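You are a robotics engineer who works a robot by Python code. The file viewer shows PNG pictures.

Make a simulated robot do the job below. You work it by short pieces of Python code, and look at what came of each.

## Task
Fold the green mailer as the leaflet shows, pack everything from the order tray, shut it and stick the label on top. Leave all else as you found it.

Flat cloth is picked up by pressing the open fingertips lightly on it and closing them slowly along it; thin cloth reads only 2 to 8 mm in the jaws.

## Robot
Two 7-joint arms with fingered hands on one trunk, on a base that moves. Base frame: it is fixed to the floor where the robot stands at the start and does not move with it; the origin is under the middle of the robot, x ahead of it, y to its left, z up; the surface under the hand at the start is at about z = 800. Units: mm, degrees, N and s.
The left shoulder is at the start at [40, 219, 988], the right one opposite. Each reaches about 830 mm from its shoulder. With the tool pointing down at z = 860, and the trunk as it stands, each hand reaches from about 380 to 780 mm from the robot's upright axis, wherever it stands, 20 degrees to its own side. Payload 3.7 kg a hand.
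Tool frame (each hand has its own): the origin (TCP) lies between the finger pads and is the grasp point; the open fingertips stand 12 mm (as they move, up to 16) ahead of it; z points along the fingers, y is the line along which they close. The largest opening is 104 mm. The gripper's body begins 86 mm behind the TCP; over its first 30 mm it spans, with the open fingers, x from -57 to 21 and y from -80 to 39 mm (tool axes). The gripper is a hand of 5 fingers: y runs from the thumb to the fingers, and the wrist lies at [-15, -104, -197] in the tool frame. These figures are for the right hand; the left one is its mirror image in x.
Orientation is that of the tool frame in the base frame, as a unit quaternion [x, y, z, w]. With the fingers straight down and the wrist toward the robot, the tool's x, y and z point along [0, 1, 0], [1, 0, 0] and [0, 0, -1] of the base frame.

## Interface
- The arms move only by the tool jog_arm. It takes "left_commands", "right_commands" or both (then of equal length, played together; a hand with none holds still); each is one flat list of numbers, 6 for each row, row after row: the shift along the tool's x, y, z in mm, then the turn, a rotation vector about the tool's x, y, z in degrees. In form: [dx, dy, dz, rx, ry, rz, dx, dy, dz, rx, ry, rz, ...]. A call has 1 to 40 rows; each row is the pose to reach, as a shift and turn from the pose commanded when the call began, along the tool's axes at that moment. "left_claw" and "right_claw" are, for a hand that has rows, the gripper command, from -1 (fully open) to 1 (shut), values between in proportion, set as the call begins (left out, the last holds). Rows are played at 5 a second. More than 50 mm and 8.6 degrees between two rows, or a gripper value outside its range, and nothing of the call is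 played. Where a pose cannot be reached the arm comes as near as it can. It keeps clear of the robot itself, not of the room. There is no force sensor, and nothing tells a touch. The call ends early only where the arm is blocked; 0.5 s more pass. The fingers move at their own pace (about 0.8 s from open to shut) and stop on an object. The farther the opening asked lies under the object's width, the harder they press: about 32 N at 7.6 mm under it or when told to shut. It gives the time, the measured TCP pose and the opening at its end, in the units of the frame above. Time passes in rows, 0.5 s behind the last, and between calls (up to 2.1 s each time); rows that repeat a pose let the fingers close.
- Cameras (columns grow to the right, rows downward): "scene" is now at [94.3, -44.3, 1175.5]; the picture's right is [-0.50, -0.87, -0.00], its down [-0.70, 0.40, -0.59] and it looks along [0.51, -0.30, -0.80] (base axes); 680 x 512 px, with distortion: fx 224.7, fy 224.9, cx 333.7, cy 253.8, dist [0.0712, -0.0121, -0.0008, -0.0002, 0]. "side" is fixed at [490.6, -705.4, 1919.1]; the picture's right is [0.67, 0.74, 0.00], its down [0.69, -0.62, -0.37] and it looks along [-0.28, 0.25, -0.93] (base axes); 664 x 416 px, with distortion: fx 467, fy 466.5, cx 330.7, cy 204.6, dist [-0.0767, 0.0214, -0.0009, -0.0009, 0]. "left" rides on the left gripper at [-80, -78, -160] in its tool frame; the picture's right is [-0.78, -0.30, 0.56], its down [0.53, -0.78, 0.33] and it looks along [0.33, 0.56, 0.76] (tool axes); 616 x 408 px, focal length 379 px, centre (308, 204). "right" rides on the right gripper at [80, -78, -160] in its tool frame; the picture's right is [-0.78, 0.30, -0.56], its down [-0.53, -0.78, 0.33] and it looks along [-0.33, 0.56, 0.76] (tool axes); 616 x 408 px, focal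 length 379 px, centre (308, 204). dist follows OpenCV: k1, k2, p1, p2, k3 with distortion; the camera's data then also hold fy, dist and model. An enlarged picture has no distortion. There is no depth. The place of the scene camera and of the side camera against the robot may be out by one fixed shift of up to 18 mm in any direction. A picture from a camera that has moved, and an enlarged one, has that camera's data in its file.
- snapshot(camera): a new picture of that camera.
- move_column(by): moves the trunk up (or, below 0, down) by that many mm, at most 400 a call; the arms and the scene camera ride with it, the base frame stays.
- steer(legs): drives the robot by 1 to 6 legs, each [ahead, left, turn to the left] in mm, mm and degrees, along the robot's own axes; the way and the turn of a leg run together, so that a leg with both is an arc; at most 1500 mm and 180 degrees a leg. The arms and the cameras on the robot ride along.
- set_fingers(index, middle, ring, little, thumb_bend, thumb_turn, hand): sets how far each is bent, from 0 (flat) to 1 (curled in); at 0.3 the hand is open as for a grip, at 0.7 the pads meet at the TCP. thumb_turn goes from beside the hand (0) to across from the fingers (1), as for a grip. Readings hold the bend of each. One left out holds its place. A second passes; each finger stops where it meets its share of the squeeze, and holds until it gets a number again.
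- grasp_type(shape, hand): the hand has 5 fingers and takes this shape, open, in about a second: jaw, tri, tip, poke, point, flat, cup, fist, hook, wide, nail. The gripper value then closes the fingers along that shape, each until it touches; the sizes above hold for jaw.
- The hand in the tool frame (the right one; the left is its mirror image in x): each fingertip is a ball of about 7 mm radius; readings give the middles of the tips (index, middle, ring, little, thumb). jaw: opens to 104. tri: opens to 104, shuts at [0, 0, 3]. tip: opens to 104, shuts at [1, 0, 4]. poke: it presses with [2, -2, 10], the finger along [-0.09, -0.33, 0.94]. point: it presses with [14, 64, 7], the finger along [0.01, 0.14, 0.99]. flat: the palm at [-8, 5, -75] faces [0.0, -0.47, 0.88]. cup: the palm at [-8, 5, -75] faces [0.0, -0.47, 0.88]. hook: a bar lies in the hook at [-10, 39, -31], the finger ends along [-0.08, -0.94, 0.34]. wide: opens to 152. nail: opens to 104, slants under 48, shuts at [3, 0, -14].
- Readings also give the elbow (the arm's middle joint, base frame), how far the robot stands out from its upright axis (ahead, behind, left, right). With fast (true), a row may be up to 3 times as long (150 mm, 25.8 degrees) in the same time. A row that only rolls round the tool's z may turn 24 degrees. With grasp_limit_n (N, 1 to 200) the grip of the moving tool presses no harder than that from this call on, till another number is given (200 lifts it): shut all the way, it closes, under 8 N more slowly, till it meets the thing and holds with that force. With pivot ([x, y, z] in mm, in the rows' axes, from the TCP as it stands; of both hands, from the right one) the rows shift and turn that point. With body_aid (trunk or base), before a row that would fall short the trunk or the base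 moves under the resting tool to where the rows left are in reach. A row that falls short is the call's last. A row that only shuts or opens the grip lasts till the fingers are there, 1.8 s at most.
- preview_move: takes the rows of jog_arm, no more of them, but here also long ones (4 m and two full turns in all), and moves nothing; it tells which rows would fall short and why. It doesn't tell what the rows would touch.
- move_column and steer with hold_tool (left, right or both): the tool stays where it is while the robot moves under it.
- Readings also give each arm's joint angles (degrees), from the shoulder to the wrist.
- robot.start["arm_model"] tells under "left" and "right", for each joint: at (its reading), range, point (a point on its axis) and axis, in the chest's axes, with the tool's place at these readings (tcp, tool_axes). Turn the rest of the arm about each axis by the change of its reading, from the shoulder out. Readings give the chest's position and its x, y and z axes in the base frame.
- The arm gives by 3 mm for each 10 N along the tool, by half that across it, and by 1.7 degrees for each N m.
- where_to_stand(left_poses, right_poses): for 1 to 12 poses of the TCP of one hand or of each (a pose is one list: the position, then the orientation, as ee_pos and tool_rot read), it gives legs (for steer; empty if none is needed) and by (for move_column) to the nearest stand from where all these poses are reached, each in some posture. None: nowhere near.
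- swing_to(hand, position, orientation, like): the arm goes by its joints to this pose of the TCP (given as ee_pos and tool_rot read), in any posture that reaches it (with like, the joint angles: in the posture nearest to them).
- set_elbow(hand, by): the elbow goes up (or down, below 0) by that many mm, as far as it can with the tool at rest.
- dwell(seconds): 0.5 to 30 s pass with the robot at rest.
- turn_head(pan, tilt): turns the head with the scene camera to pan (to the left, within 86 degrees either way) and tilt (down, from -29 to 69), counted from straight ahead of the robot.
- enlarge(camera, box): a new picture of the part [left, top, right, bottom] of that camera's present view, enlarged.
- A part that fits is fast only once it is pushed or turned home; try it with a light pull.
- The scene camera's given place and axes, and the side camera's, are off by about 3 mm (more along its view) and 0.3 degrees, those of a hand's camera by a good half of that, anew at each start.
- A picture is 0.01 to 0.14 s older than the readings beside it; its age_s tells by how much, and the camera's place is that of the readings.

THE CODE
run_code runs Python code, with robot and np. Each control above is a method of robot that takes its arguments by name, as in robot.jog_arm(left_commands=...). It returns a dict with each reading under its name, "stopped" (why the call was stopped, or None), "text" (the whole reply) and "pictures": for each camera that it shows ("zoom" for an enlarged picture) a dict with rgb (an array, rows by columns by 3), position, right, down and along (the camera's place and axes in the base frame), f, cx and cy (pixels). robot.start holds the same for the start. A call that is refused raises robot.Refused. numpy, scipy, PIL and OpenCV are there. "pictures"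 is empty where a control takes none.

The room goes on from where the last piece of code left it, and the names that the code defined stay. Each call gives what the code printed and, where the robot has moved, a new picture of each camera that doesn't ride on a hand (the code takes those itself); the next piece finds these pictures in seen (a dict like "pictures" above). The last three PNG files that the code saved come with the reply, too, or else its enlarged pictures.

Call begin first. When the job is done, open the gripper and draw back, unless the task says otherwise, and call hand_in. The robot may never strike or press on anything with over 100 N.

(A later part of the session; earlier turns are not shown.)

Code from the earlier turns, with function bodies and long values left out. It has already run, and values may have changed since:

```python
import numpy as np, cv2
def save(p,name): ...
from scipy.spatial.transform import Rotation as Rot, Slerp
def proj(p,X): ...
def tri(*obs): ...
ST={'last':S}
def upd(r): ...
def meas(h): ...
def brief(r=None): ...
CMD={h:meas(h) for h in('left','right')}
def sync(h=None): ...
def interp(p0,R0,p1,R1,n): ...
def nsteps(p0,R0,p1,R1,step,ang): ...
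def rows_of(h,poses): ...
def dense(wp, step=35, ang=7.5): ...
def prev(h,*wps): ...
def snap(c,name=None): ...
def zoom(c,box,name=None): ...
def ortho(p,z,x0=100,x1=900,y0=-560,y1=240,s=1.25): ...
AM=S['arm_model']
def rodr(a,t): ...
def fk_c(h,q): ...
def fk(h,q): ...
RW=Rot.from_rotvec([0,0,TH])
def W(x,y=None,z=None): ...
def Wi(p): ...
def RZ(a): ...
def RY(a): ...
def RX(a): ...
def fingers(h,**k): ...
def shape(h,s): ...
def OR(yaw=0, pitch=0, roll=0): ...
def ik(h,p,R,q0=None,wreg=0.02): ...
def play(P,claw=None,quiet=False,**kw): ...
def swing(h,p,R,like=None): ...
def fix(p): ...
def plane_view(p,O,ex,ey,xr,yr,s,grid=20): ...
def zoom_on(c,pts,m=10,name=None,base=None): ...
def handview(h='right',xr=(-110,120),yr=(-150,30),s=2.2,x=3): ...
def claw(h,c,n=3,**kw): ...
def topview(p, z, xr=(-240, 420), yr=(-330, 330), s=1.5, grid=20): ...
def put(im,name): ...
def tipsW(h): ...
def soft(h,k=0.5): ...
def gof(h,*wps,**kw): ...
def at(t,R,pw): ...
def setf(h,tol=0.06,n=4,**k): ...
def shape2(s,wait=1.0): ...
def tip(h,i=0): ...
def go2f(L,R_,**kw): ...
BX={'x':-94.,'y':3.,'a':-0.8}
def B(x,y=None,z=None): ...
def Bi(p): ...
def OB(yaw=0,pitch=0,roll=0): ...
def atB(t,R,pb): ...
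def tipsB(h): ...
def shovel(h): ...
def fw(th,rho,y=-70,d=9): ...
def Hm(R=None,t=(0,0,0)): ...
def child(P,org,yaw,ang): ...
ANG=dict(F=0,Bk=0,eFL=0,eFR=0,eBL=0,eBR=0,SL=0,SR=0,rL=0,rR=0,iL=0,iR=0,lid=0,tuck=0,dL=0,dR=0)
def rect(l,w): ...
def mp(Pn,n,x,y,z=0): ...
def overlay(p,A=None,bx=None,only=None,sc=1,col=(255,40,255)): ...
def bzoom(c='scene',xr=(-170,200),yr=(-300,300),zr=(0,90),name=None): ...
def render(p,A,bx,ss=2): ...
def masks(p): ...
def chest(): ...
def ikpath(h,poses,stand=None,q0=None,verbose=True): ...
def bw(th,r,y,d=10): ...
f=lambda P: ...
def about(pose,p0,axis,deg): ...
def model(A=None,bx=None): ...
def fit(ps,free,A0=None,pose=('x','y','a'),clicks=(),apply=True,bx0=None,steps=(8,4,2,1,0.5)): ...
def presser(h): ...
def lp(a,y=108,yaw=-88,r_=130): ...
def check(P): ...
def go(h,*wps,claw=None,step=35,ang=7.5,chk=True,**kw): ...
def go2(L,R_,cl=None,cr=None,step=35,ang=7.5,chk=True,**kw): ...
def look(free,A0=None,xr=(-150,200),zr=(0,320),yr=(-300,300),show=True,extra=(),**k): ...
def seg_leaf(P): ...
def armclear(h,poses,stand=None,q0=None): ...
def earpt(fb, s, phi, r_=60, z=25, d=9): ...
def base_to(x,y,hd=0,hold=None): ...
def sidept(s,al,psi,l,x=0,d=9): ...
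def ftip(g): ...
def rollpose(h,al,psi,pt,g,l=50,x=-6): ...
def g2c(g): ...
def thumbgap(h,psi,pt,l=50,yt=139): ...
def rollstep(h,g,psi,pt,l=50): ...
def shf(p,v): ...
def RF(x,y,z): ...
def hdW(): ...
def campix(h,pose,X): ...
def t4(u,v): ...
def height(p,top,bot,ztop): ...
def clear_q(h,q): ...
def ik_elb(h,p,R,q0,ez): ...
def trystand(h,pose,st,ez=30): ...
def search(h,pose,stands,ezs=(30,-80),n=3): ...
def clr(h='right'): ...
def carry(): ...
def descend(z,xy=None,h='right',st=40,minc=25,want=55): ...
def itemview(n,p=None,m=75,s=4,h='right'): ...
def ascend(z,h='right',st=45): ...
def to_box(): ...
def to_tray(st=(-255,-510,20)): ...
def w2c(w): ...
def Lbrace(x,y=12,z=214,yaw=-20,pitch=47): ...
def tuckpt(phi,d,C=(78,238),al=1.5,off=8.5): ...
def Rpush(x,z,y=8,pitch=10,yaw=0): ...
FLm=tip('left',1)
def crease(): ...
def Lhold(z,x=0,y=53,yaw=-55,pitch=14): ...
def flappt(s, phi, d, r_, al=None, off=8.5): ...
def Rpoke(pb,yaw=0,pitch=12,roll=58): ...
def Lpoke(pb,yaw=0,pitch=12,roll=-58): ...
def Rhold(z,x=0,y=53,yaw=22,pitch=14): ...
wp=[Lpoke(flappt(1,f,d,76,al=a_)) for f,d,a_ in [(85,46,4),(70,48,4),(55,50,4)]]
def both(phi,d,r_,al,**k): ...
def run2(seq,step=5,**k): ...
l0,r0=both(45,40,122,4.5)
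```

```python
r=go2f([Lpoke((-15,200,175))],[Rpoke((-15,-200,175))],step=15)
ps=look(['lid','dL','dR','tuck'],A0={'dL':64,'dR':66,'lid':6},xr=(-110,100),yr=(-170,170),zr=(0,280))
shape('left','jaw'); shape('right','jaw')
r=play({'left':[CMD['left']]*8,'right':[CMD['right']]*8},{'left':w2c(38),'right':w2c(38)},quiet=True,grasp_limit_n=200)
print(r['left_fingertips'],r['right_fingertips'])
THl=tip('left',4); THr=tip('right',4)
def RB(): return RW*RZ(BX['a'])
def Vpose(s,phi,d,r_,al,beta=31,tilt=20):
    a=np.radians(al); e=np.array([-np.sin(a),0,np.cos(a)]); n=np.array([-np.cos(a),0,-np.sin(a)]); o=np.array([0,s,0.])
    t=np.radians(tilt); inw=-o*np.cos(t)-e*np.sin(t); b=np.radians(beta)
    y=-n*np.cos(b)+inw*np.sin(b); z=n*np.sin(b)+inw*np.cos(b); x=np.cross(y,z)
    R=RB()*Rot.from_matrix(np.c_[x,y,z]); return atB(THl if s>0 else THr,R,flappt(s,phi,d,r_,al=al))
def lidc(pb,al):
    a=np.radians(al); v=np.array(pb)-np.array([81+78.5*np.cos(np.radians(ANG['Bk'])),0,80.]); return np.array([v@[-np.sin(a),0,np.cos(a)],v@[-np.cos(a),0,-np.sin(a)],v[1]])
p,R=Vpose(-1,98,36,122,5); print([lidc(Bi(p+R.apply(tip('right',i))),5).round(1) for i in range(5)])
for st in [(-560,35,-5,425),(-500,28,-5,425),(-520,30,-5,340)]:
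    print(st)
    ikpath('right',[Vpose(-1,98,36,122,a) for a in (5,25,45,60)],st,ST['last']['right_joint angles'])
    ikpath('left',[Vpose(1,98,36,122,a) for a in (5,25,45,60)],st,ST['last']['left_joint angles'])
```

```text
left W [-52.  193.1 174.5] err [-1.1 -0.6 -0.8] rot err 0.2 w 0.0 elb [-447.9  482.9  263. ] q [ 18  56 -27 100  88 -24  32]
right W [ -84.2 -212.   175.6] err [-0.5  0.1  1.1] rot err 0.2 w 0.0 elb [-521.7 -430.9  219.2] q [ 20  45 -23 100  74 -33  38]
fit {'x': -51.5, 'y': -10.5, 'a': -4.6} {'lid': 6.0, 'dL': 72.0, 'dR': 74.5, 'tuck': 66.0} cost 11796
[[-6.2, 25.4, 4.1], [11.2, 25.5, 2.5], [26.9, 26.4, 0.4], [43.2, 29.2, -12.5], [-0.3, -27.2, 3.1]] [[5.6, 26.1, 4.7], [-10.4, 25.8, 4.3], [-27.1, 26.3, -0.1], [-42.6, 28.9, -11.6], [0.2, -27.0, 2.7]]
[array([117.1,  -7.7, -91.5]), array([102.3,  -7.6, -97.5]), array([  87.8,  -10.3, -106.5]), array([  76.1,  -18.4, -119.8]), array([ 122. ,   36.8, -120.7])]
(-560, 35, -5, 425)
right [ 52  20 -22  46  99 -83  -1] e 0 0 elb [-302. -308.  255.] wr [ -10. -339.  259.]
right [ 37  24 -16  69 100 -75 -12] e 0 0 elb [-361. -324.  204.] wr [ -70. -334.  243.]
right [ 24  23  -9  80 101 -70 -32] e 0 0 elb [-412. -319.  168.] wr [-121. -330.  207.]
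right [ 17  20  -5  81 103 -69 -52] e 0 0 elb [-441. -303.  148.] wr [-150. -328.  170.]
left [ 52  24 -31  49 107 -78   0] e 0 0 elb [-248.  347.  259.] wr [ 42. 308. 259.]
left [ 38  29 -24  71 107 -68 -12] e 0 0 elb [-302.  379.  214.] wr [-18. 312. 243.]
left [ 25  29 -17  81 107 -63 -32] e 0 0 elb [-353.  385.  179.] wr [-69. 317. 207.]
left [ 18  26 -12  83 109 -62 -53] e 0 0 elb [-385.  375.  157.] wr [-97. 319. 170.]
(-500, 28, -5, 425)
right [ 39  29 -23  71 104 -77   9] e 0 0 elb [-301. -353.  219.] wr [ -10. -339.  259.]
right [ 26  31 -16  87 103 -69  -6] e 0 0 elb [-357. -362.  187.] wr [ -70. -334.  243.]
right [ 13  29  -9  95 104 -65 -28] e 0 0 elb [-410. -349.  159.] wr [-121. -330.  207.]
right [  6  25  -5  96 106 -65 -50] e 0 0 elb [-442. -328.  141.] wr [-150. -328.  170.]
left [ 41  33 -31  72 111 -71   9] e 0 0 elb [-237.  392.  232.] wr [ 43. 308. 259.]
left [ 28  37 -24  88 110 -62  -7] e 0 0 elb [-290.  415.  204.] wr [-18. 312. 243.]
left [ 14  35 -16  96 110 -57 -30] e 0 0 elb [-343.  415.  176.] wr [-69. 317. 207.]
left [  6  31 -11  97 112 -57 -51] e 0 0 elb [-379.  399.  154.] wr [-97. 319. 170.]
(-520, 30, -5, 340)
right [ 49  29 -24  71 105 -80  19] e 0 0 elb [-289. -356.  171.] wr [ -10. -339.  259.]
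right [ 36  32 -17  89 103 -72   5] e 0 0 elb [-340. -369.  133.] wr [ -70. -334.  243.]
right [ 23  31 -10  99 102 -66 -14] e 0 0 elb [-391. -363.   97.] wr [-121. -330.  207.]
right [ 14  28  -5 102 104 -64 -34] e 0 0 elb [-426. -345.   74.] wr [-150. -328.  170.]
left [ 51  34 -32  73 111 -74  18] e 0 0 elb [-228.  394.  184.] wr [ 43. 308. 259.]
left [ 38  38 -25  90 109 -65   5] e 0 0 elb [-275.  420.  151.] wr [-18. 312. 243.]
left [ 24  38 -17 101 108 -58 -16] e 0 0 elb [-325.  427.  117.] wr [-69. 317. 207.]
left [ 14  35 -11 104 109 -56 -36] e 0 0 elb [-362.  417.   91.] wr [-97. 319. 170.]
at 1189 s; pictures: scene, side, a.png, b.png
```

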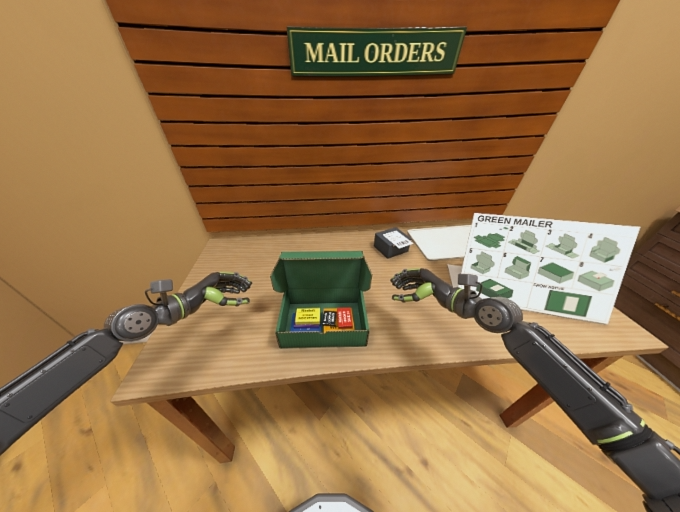

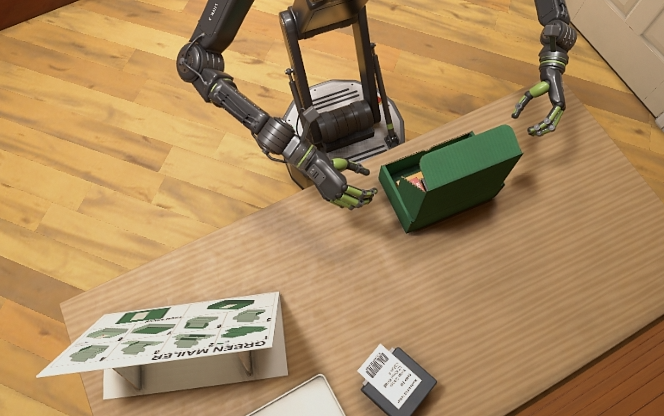

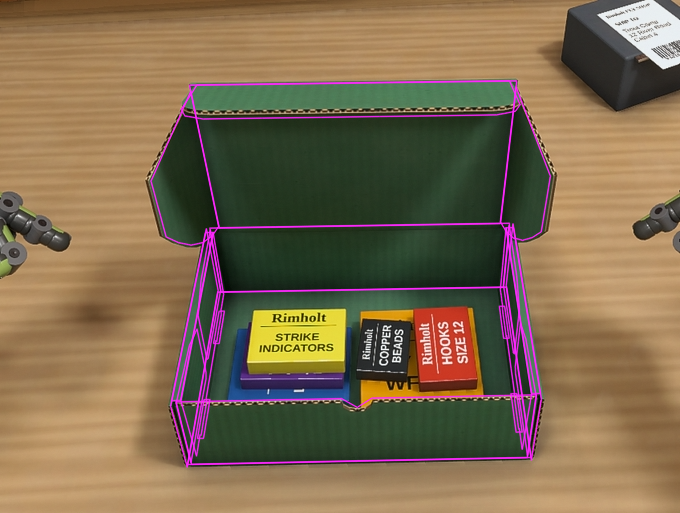

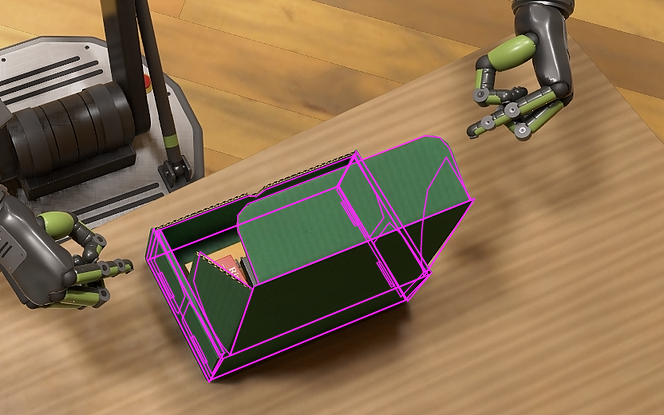

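```python
base_to(-530,30,-5,hold='both')
def Vout(s,pose,m): return shf(pose,RB().apply([0,s*m,0]))
al0=ANG['Bk']+ANG['lid']-90; print(al0)
L0=Vpose(1,97,36,123,al0-2.5); R0=Vpose(-1,97,36,123,al0-2.5)
r=go2f([Vout(1,L0,75)],[Vout(-1,R0,75)],step=15)
r=go2f([Vout(1,L0,24)],[Vout(-1,R0,24)],step=8)
for h in ('left','right'): print(np.array([lidc(t,al0) for t in tipsB(h)]).round(1))
r=upd(robot.turn_head(pan=0,tilt=42))
bzoom('scene',xr=(-90,130),yr=(-230,230),zr=(0,300),name='a.png'); bzoom('side',xr=(-90,130),yr=(-230,230),zr=(0,300),name='b.png'); snap('right','c.png');
```

```text
base W [-530.8   28.4] -5.3 None []
4.0
left W [ 32.6 172.1 199.2] err [0.6 2.9 0.7] rot err 0.3 w 39.8 elb [-237.8  389.2  274.1] q [ 52  34 -34  48 116 -84  -2]
right W [   3.9 -203.1  199.1] err [ 2.1 -2.2  0.6] rot err 0.3 w 38.6 elb [-298.3 -367.6  271.7] q [ 52  31 -30  47 112 -86  -1]
left W [ 27.9 117.8 197.6] err [ 0.1 -0.5 -0.9] rot err 0.3 w 39.8 elb [-236.8  374.6  261.3] q [ 50  31 -34  56 114 -78   3]
right W [   5.5 -148.5  197.1] err [-0.4  1.6 -1.4] rot err 0.2 w 38.6 elb [-297.9 -356.1  257.6] q [ 49  28 -31  55 110 -80   4]
[[117.7 -13.  116.5]
 [101.8 -13.3 123.7]
 [ 87.5 -14.6 130.3]
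 [ 75.1 -23.2 144.9]
 [123.5  31.3 144.9]]
[[ 116.3  -12.2 -114.6]
 [ 101.4  -11.5 -120.6]
 [  86.9  -13.5 -129.7]
 [  74.9  -21.2 -143. ]
 [ 123.2   32.  -143.8]]
at 1197 s; pictures: scene, side, a.png, b.png, c.png
```

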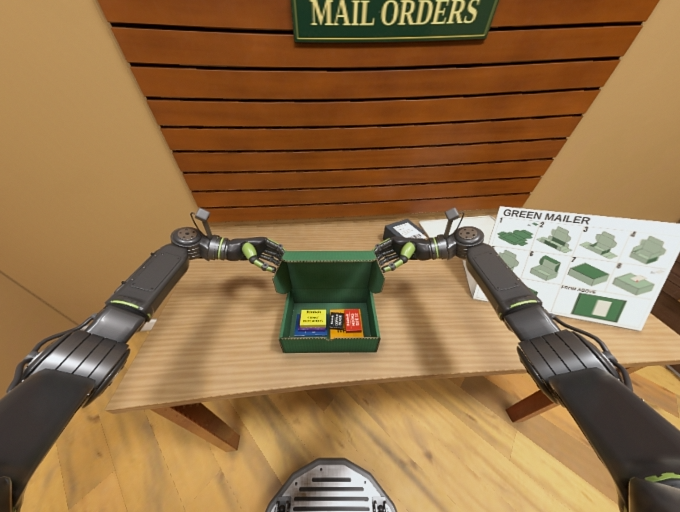

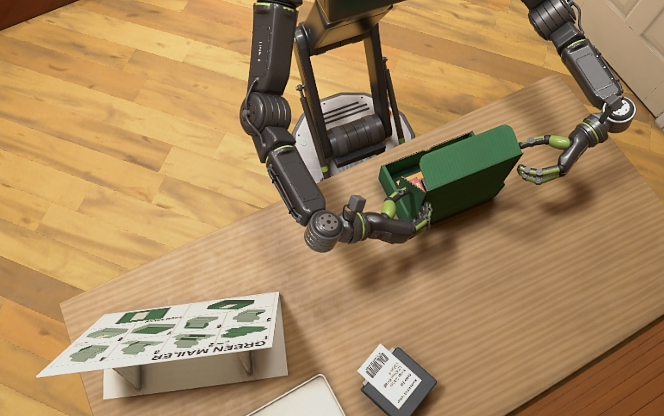

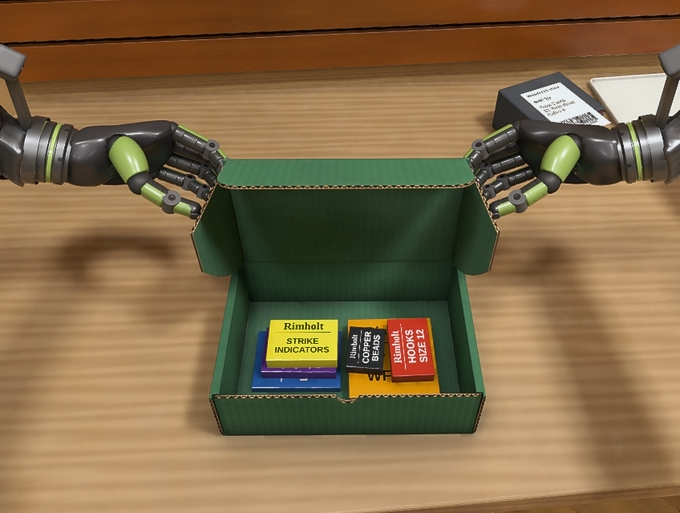

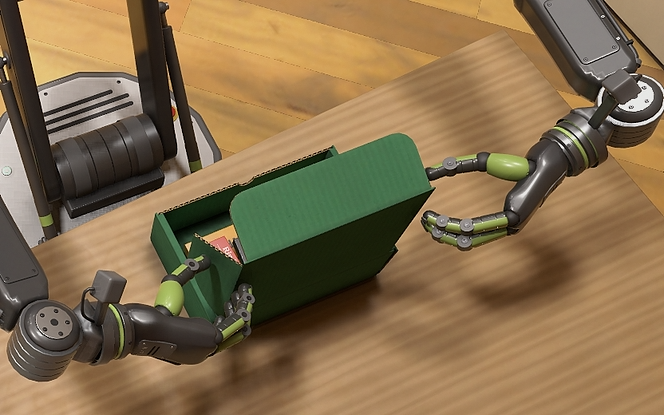

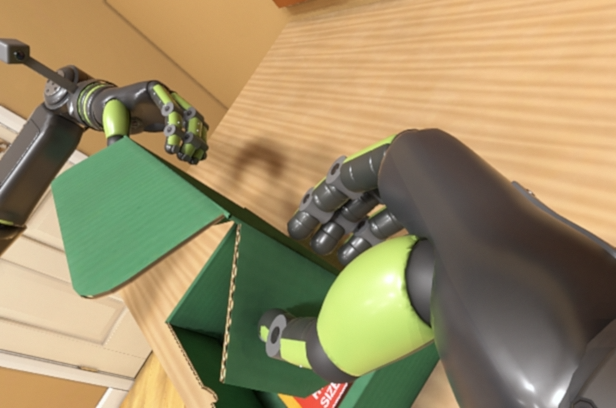

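```python
def runV(seq,step=4): return go2([Vpose(1,*s) for s in seq],[Vpose(-1,*s) for s in seq],step=step,ang=2.5)
r=runV([(97,36,123,al0-2.5)],step=5)
r=runV([(97,36,123-(a-2)*0.2,a) for a in (6,12,18,24)])
for h in ('left','right'): print(np.array([lidc(t,24) for t in tipsB(h)]).round(1)[[0,1,4]])
ANG.update(dL=95,dR=95)
ps=look(['lid'],A0={'lid':25},xr=(-110,100),yr=(-170,170),zr=(0,260),extra=('left','right'))
```

```text
left W [ 25.9  96.3 199.3] err [-0.   1.9  0.8] rot err 0.4 w 39.7 elb [-240.5  369.2  258.2] q [ 49  30 -35  58 113 -75   6]
right W [   6.9 -126.9  197.4] err [-1.  -0.7 -1.1] rot err 0.2 w 39.4 elb [-298.3 -347.4  252. ] q [ 49  27 -32  57 109 -78   6]
left W [-16.9  99.4 180.4] err [-0.6  1.6  0.7] rot err 0.4 w 39.2 elb [-295.2  402.6  221.7] q [ 34  36 -29  79 113 -63 -10]
right W [ -35.6 -123.9  180.1] err [-1.2 -1.2  0.5] rot err 0.3 w 39.1 elb [-359.  -371.9  215.4] q [ 34  32 -26  78 109 -66 -10]
[[115.3  -7.4  94.6]
 [ 99.4  -8.2 101.8]
 [119.7  36.5 122.7]]
[[ 114.8   -6.9  -93.5]
 [  99.9   -6.9  -99.3]
 [ 119.1   38.  -122.8]]
fit {'x': -54.0, 'y': -10.0, 'a': -4.72} {'lid': 24.0} cost 18825
at 1202 s; pictures: scene, side, a.png, b.png, c.png
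```

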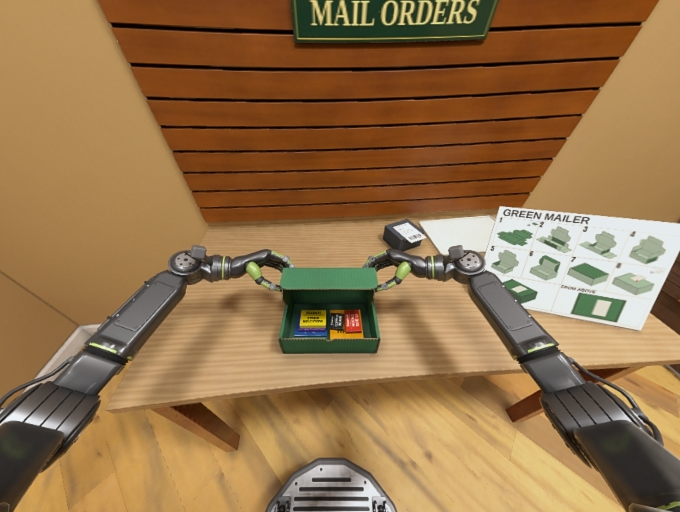

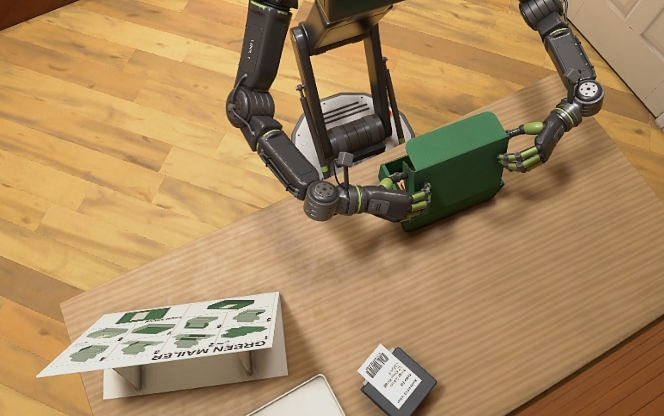

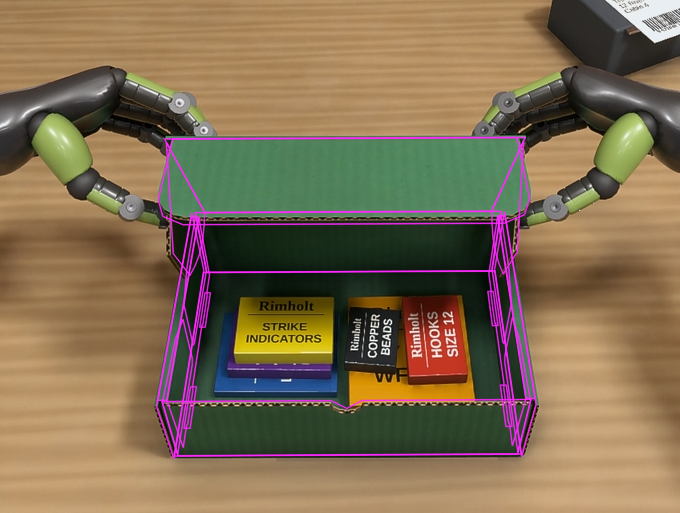

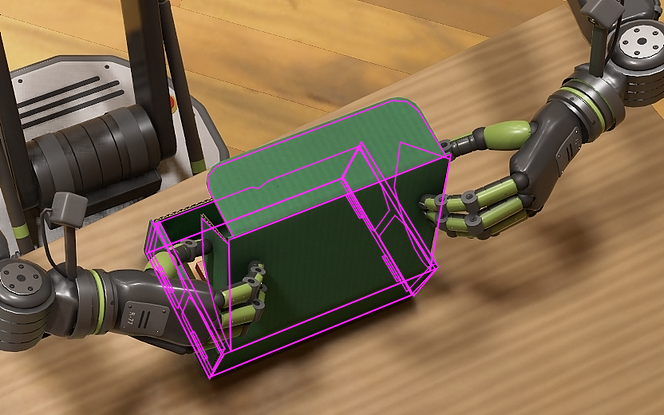

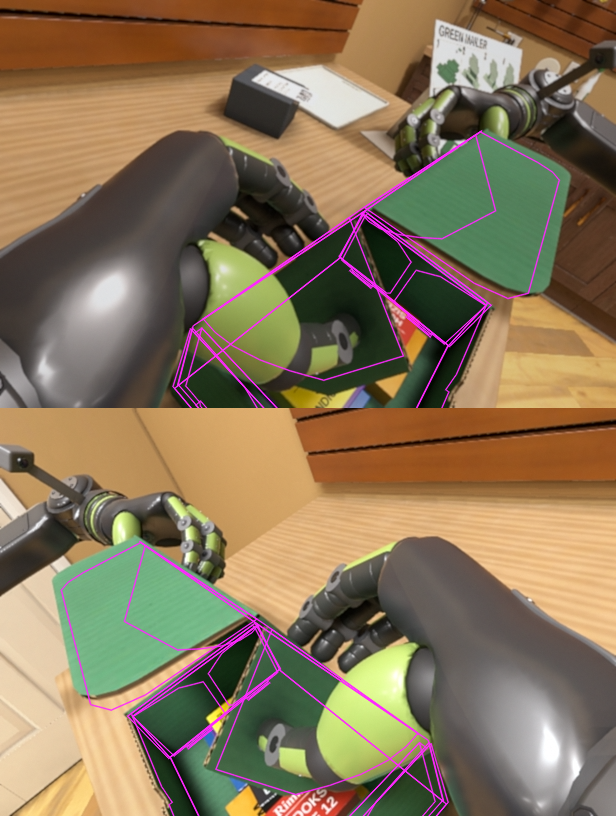

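```python
r=runV([(98,36,118.5-(a-24)*0.12,a) for a in (28,33,38,42)])
for h in ('left','right'): print(np.array([lidc(t,42) for t in tipsB(h)]).round(1)[[0,1,4]])
ps=look(['lid','tuck'],A0={'lid':43},xr=(-130,100),yr=(-170,170),zr=(0,240)); put(np.vstack([snap('left')['rgb'],snap('right')['rgb']]),'c.png')
```

```text
left W [-45.5 102.1 155.4] err [-0.4  2.4  0. ] rot err 0.3 w 38.7 elb [-339.   412.5  196.7] q [ 22  36 -22  87 114 -58 -30]
right W [ -64.5 -120.4  156. ] err [-1.  -1.   0.9] rot err 0.3 w 36.0 elb [-406.8 -368.3  185. ] q [ 22  32 -20  87 110 -60 -29]
[[112.6  -7.3  94.7]
 [ 96.8  -8.2 101.9]
 [116.7  36.6 122.9]]
[[ 112.8   -7.6  -92.6]
 [  98.    -7.6  -98.6]
 [ 117.    37.4 -122. ]]
fit {'x': -55.0, 'y': -10.0, 'a': -4.97} {'lid': 43.5, 'tuck': 61.0} cost 9438
at 1205 s; pictures: scene, side, a.png, b.png, c.png
```

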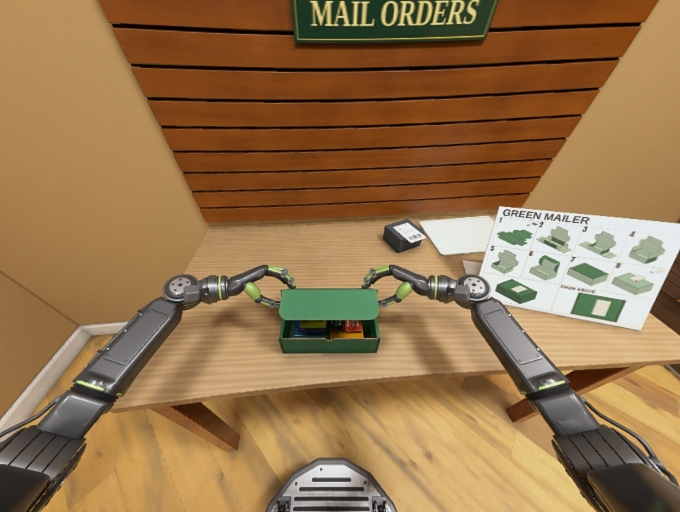

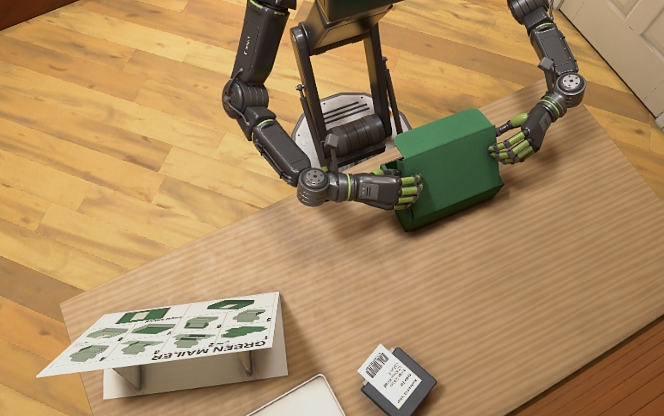

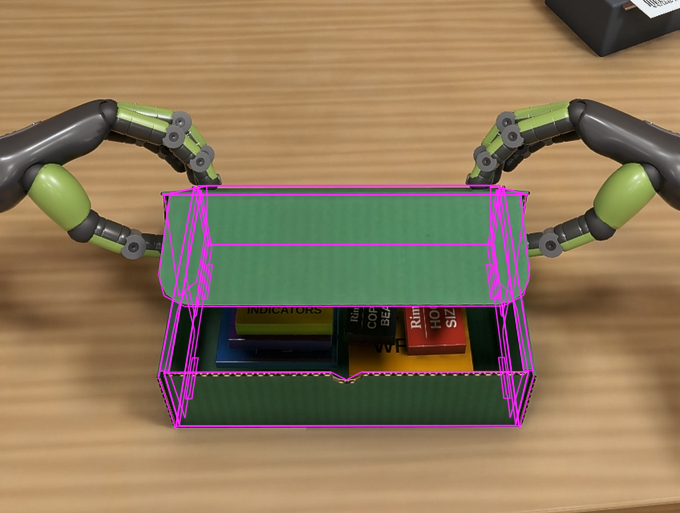

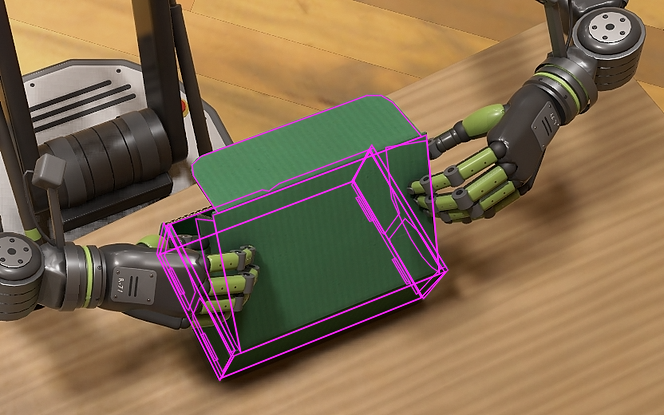

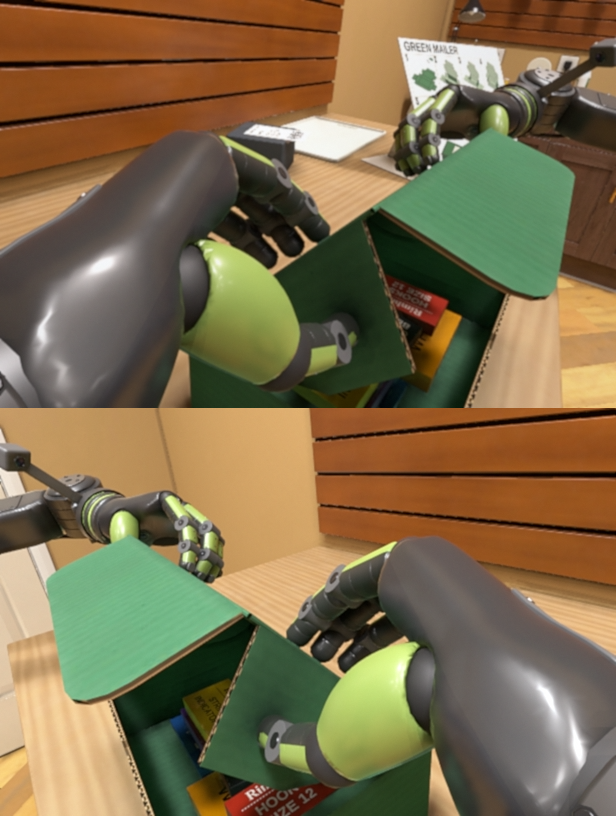

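```python
r=runV([(97,36,116.5,a) for a in (47,52,58)])
ps=look(['lid','tuck'],A0={'lid':59},xr=(-130,100),yr=(-170,170),zr=(0,200),show=False)
r=go2([Vout(1,CMD['left'],9)],[Vout(-1,CMD['right'],9)],step=3)
ANG.update(dL=90,dR=90)
ps=look(['lid','tuck'],xr=(-130,100),yr=(-170,170),zr=(0,200)); save(ps[0],'a.png'); save(ps[1],'b.png'); put(np.vstack([snap('left')['rgb'],snap('right')['rgb']]),'c.png')
```

```text
left W [-64.  102.7 129. ] err [-0.8  0.8 -0.5] rot err 0.4 w 38.9 elb [-378.8  398.9  172.2] q [ 13  33 -16  89 115 -57 -52]
right W [ -82.  -119.9  129.2] err [ 0.5 -1.4  0. ] rot err 0.3 w 36.1 elb [-441.8 -354.5  163.5] q [ 14  30 -14  89 112 -59 -51]
fit {'x': -56.0, 'y': -10.5, 'a': -4.97} {'lid': 60.5, 'tuck': 60.0} cost 2882
left W [-62.1 110.2 130.5] err [ 0.2 -0.6  1. ] rot err 0.5 w 39.5 elb [-377.6  404.9  172.6] q [ 14  34 -16  88 117 -58 -52]
right W [ -84.6 -127.1  128.4] err [-1.2  0.4 -0.8] rot err 0.3 w 37.6 elb [-440.7 -356.3  165.1] q [ 13  30 -14  88 113 -60 -52]
fit {'x': -56.0, 'y': -10.5, 'a': -5.22} {'lid': 60.0, 'tuck': 59.5} cost 2962
at 1209 s; pictures: scene, side, a.png, b.png, c.png
```

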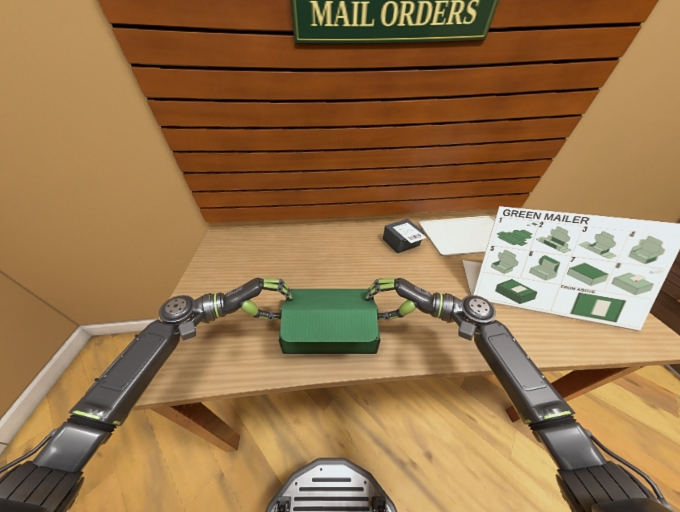

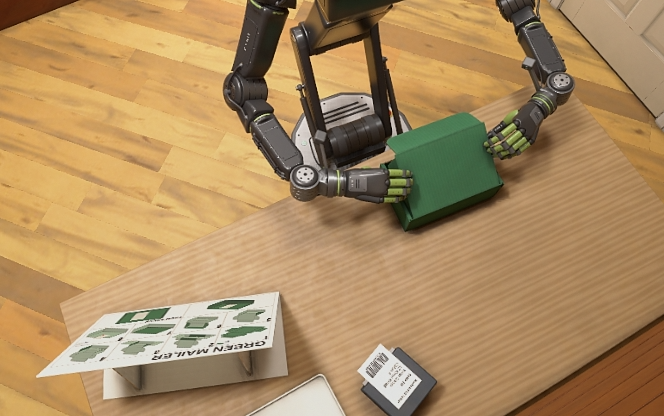

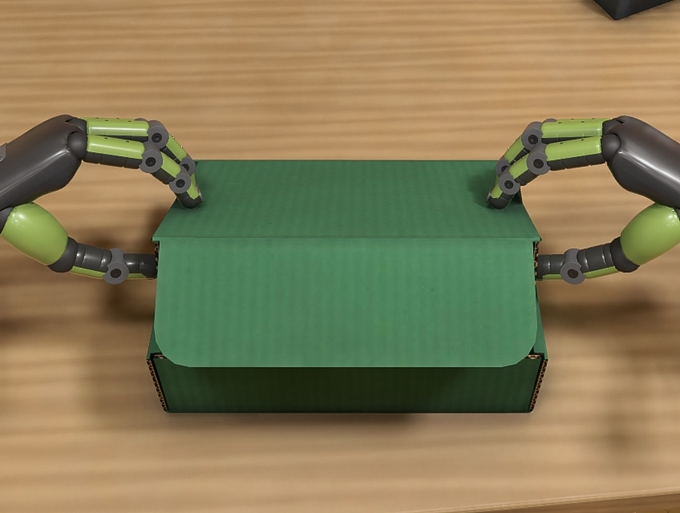

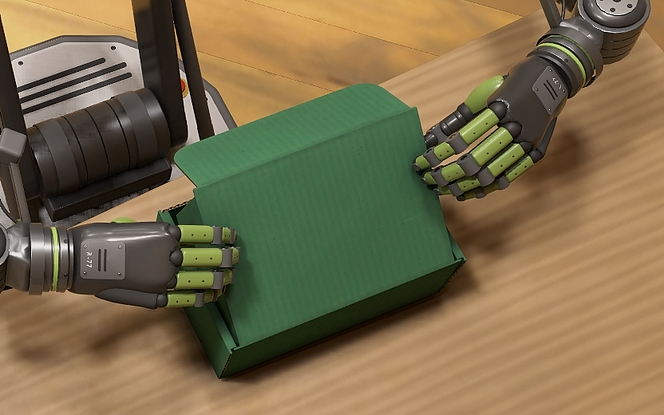

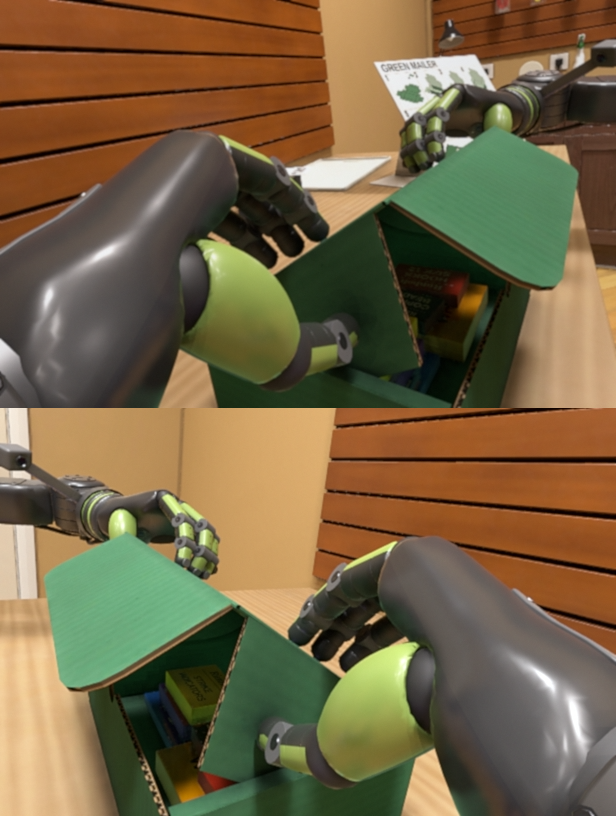

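```python
seq=[(92,36,118,a) for a in (54,49,44,39)]
r=go2([Vout(1,Vpose(1,*s),10) for s in seq],[Vout(-1,Vpose(-1,*s),10) for s in seq],step=4,ang=2.5)
ps=look(['lid','tuck'],A0={'lid':48},xr=(-130,100),yr=(-170,170),zr=(0,220)); put(np.vstack([snap('left')['rgb'],snap('right')['rgb']]),'c.png')
```

```text
left W [-40.5 113.7 160.6] err [ 1.   1.  -0.7] rot err 0.1 w 39.5 elb [-333.1  416.4  203.1] q [ 24  37 -22  85 115 -60 -28]
right W [ -64.9 -133.9  161.1] err [-0.5  0.1  0. ] rot err 0.2 w 36.1 elb [-407.2 -378.5  192.7] q [ 23  34 -20  86 111 -61 -26]
fit {'x': -56.0, 'y': -11.0, 'a': -5.35} {'lid': 50.5, 'tuck': 60.0} cost 6067
at 1212 s; pictures: scene, side, a.png, b.png, c.png
```

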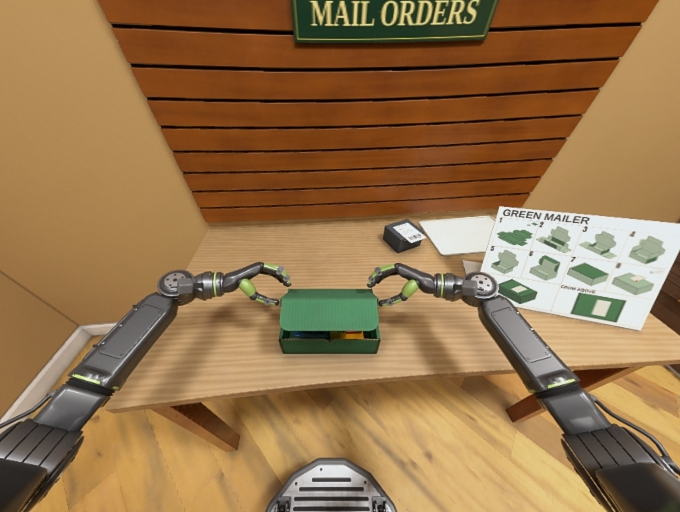

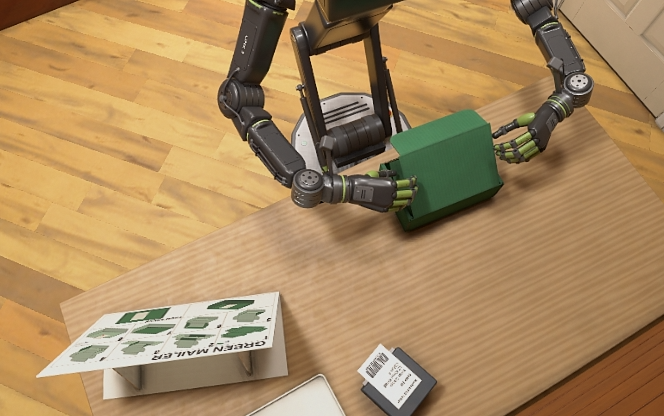

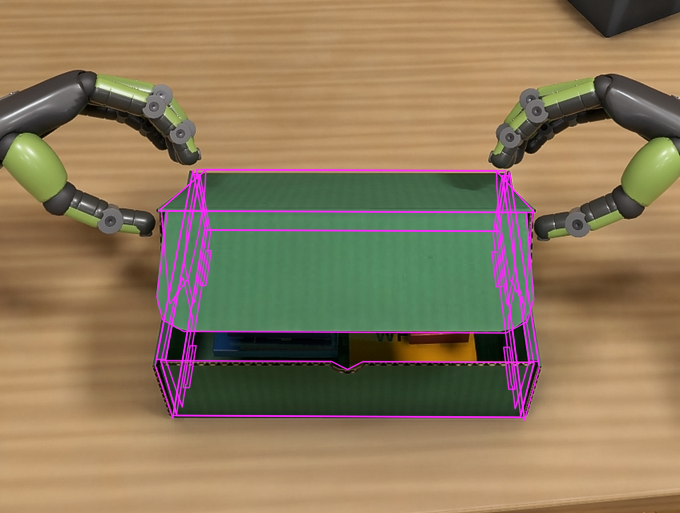

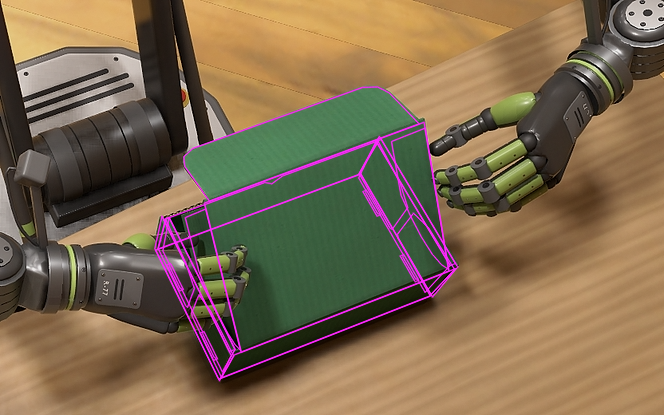

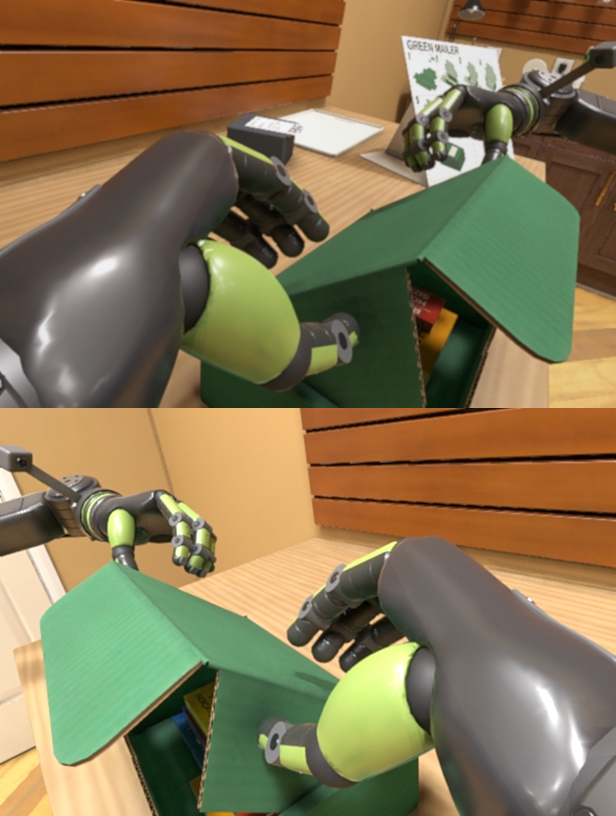

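```python
r=go2f([shf(Vout(1,CMD['left'],70),np.array([0,0,25.]))],[shf(Vout(-1,CMD['right'],70),np.array([0,0,25.]))],step=15)
def Lback(pb,yaw=12,down=32):
    # flat left hand behind the back wall, palm to the front
    a=np.radians(yaw); d=np.radians(down)
    f=np.array([-np.sin(a)*np.cos(d),-np.cos(a)*np.cos(d),-np.sin(d)]); pn=np.array([-np.cos(a),np.sin(a),0])
    y=0.8*f-0.6*pn; z=0.6*f+0.8*pn; R=RB()*Rot.from_matrix(np.c_[np.cross(y,z),y,z]); return atB(FLm,R,pb)
def Tpose(psi,d,al,y=5,gam=23,dC=(0,0)):
    a=np.radians(al); e=np.array([-np.sin(a),0,np.cos(a)]); n=np.array([-np.cos(a),0,-np.sin(a)]); f=np.radians(psi)
    H=np.array([81+78.5*np.cos(np.radians(ANG['Bk']))+dC[0],y,80.+dC[1]])
    pt=H+159*e+d*(np.cos(f)*e+np.sin(f)*n)+8.5*(np.sin(f)*e-np.cos(f)*n)
    return atB(THr,OB(0,al-gam),pt)
p,R=Tpose(108,40,52); print([lidc(Bi(p+R.apply(tip('right',i))),52).round(1) for i in range(5)])
for st in [(-540,60,-22,425),(-560,60,-25,400),(-540,40,-15,425)]:
    print(st)
    ikpath('right',[Tpose(55,44,48),Tpose(108,40,52),Tpose(108,40,70),Tpose(100,40,90)],st,[10,30,-25,120,20,-40,10])
    ikpath('left',[Lback((130,160,150)),Lback((93,0,55))],st,ST['last']['left_joint angles'])
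```

```text
left W [-34.1 180.8 185.9] err [ 0.8 -1.6 -0.4] rot err 0.1 w 39.7 elb [-336.4  440.7  223.7] q [ 25  42 -17  81 120 -69 -30]
right W [ -70.6 -203.6  186.6] err [0.2 0.1 0.5] rot err 0.3 w 36.1 elb [-413.4 -408.2  218.5] q [ 24  41 -15  83 118 -68 -28]
[array([133.2,  -7.8,  10.7]), array([133.1,  -7.2,  -6. ]), array([136. , -10.1, -23.2]), array([146.7, -15.3, -38.2]), array([154.6,  40.9,   4.8])]
(-540, 60, -22, 425)
right [ 13 -13 -49 118 -29 -82  23] e 0 0 elb [-476. -106.  132.] wr [-290.    0.  333.]
right [ 10  -9 -50 113 -32 -69  30] e 0 0 elb [-498. -124.  122.] wr [-284.   -0.  280.]
right [  2   3 -57 108 -61 -47  60] e 0 0 elb [-562. -163.  109.] wr [-330.    4.  174.]
right [ 13   9 -76  85 -98 -61 111] e 0 0 elb [-529. -213.  118.] wr [-347.    6.   46.]
left [  78   37 -112   12  162 -113  -27] e 5 1 elb [-116.  316.  364.] wr [166. 356. 297.]
left [  72   32 -108   37  162  -84  -20] e 0 0 elb [-120.  294.  334.] wr [123. 200. 198.]
(-560, 60, -25, 400)
right [ 20 -17 -49 114 -25 -84  24] e 0 0 elb [-466. -107.  125.] wr [-290.    0.  333.]
right [ 17 -12 -51 109 -28 -72  29] e 0 0 elb [-490. -123.  111.] wr [-284.   -0.  280.]
right [  7  -1 -58 106 -54 -48  55] e 0 0 elb [-561. -155.   88.] wr [-330.    4.  174.]
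right [ 17   7 -77  86 -93 -58 107] e 0 0 elb [-538. -211.   98.] wr [-347.    6.   46.]
left [  81   42 -112   14  162 -113  -25] e 8 2 elb [-126.  319.  356.] wr [160. 357. 299.]
left [  74   36 -108   37  162  -86  -18] e 0 0 elb [-127.  291.  322.] wr [123. 200. 198.]
(-540, 40, -15, 425)
right [ 11 -13 -48 121 -34 -84  25] e 0 0 elb [-465. -117.  129.] wr [-290.    0.  333.]
right [  9  -8 -48 116 -37 -72  33] e 0 0 elb [-486. -140.  119.] wr [-284.   -0.  280.]
right [  2   4 -58 109 -65 -54  64] e 0 0 elb [-537. -194.  109.] wr [-330.    4.  174.]
right [ 10  10 -74  86 -97 -66 108] e 0 0 elb [-507. -230.  116.] wr [-347.    6.   46.]
left [  78   29 -101    8  150 -113  -26] e 18 5 elb [-139.  305.  364.] wr [144. 358. 307.]
left [  68   14  -99    8  152 -100  -24] e 1 0 elb [-151.  221.  308.] wr [121. 200. 199.]
at 1213 s; pictures: scene, side
```

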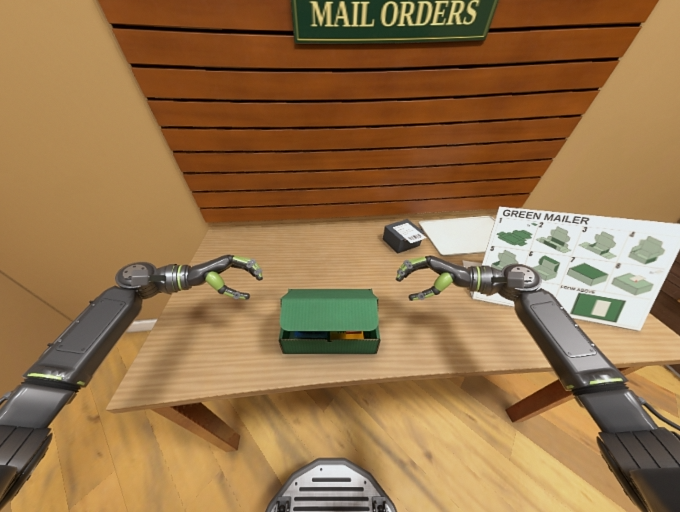

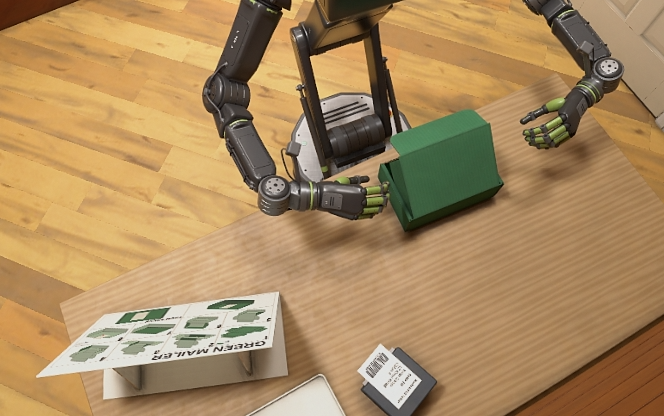

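```python
print(np.array(AM['right']['range']).round().tolist())
for st in [(-490,90,-28,425),(-490,110,-32,400),(-470,120,-35,380)]:
    print(st)
    ikpath('right',[Tpose(55,44,48),Tpose(108,40,52),Tpose(108,40,70),Tpose(100,40,90,gam=50)],st,[10,30,-25,120,20,-40,10])
    ikpath('left',[Lback((115,120,130),yaw=8),Lback((93,5,55),yaw=8)],st,ST['last']['left_joint angles'])
```

```text
[[-66.0, 170.0], [-23.0, 147.0], [-147.0, 147.0], [2.0, 144.0], [-164.0, 164.0], [-115.0, 115.0], [-172.0, 172.0]]
(-490, 90, -28, 425)
right [  8 -10 -52 127 -26 -83  19] e 0 0 elb [-474.  -85.  121.] wr [-290.    1.  333.]
right [  5  -5 -52 122 -28 -69  25] e 0 0 elb [-502. -103.  114.] wr [-284.   -0.  280.]
right [ -6   6 -55 115 -59 -39  54] e 0 0 elb [-586. -125.  109.] wr [-330.    4.  174.]
right [ -6   6 -54 108 -55 -39  55] e 0 0 elb [-582. -126.  109.] wr [-320.    3.  142.]
left [ 33  57 -28  72 120 -94   7] e 0 0 elb [-128.  441.  282.] wr [140. 323. 273.]
left [ 33  43 -35  73 111 -82  10] e 0 0 elb [-128.  383.  232.] wr [107. 210. 198.]
(-490, 110, -32, 400)
right [ 15 -11 -51 128 -19 -87  18] e 0 0 elb [-456.  -82.  106.] wr [-290.    1.  333.]
right [ 11  -5 -53 123 -22 -73  23] e 0 0 elb [-489.  -97.   94.] wr [-284.   -0.  280.]
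right [ -4   5 -54 119 -47 -39  43] e 0 0 elb [-589. -101.   84.] wr [-330.    4.  174.]
right [ -4   5 -53 112 -44 -39  44] e 0 0 elb [-588. -103.   84.] wr [-320.    3.  142.]
left [ 29  63 -25  78 125 -90  11] e 0 0 elb [-117.  465.  275.] wr [140. 323. 273.]
left [ 30  48 -33  79 114 -78  15] e 0 0 elb [-112.  404.  219.] wr [107. 210. 198.]
(-470, 120, -35, 380)
right [ 18 -11 -52 131 -16 -93  18] e 0 0 elb [-434.  -80.   90.] wr [-290.    1.  333.]
right [ 13  -4 -54 127 -19 -78  22] e 0 0 elb [-473.  -95.   77.] wr [-284.   -0.  280.]
right [ -2   8 -57 124 -42 -42  40] e 0 0 elb [-581. -102.   64.] wr [-330.    4.  174.]
right [ -3   8 -56 118 -40 -42  41] e 0 0 elb [-582. -104.   65.] wr [-320.    3.  142.]
left [ 19  72 -21  88 132 -83  12] e 0 0 elb [-98. 494. 287.] wr [140. 323. 273.]
left [ 25  55 -32  89 117 -72  19] e 0 0 elb [-86. 430. 215.] wr [107. 210. 198.]
at 1213 s; pictures: none, as the robot has not moved
```

```python
r=gof('right',(B(-120,-200,230),OB(15,20)),step=20)
base_to(-505,90,-27,hold='both')
r=upd(robot.turn_head(pan=14,tilt=45))
shape('left','flat'); upd(robot.dwell(seconds=1.5)); FLm=tip('left',1); print(ST['last']['left_fingertips'])
ps=look(['lid','tuck'],xr=(-130,100),yr=(-170,170),zr=(0,220))
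r=gof('left',Lback((112,150,160),yaw=4),Lback((112,60,100),yaw=8),Lback((104,8,56),yaw=8),step=18)
print(tipsB('left'))
bzoom('side',xr=(-90,180),yr=(-160,300),zr=(0,200),name='c.png');
```

```text
right hand would fall short: row 8, 9 (row 8: joint 4 at its end (1 is at the shoulder); short by 14.0 mm and 6.0 degrees; the last pose is in reach with the trunk moved by -250.0 mm; with body_aid the robot looks for a place from which the rows are in reach)
Traceback (most recent call last):
  File "code164", line 1, in <module>
    r=gof('right',(B(-120,-200,230),OB(15,20)),step=20)
  File "code20", line 5, in gof
    r=go(h,*wps,**kw); soft(h); return r
  File "code47", line 8, in go
    if chk: check(P)
            ~~~~~^^^
  File "code47", line 5, in check
    if 'fall short' in tx: print(tx.split('\n')[0]); raise RuntimeError('preview says short; nothing moved')
                                                     ^^^^^^^^^^^^^^^^^^^^^^^^^^^^^^^^^^^^^^^^^^^^^^^^^^^^^^^
RuntimeError: preview says short; nothing moved
at 1213 s; pictures: scene, side
```

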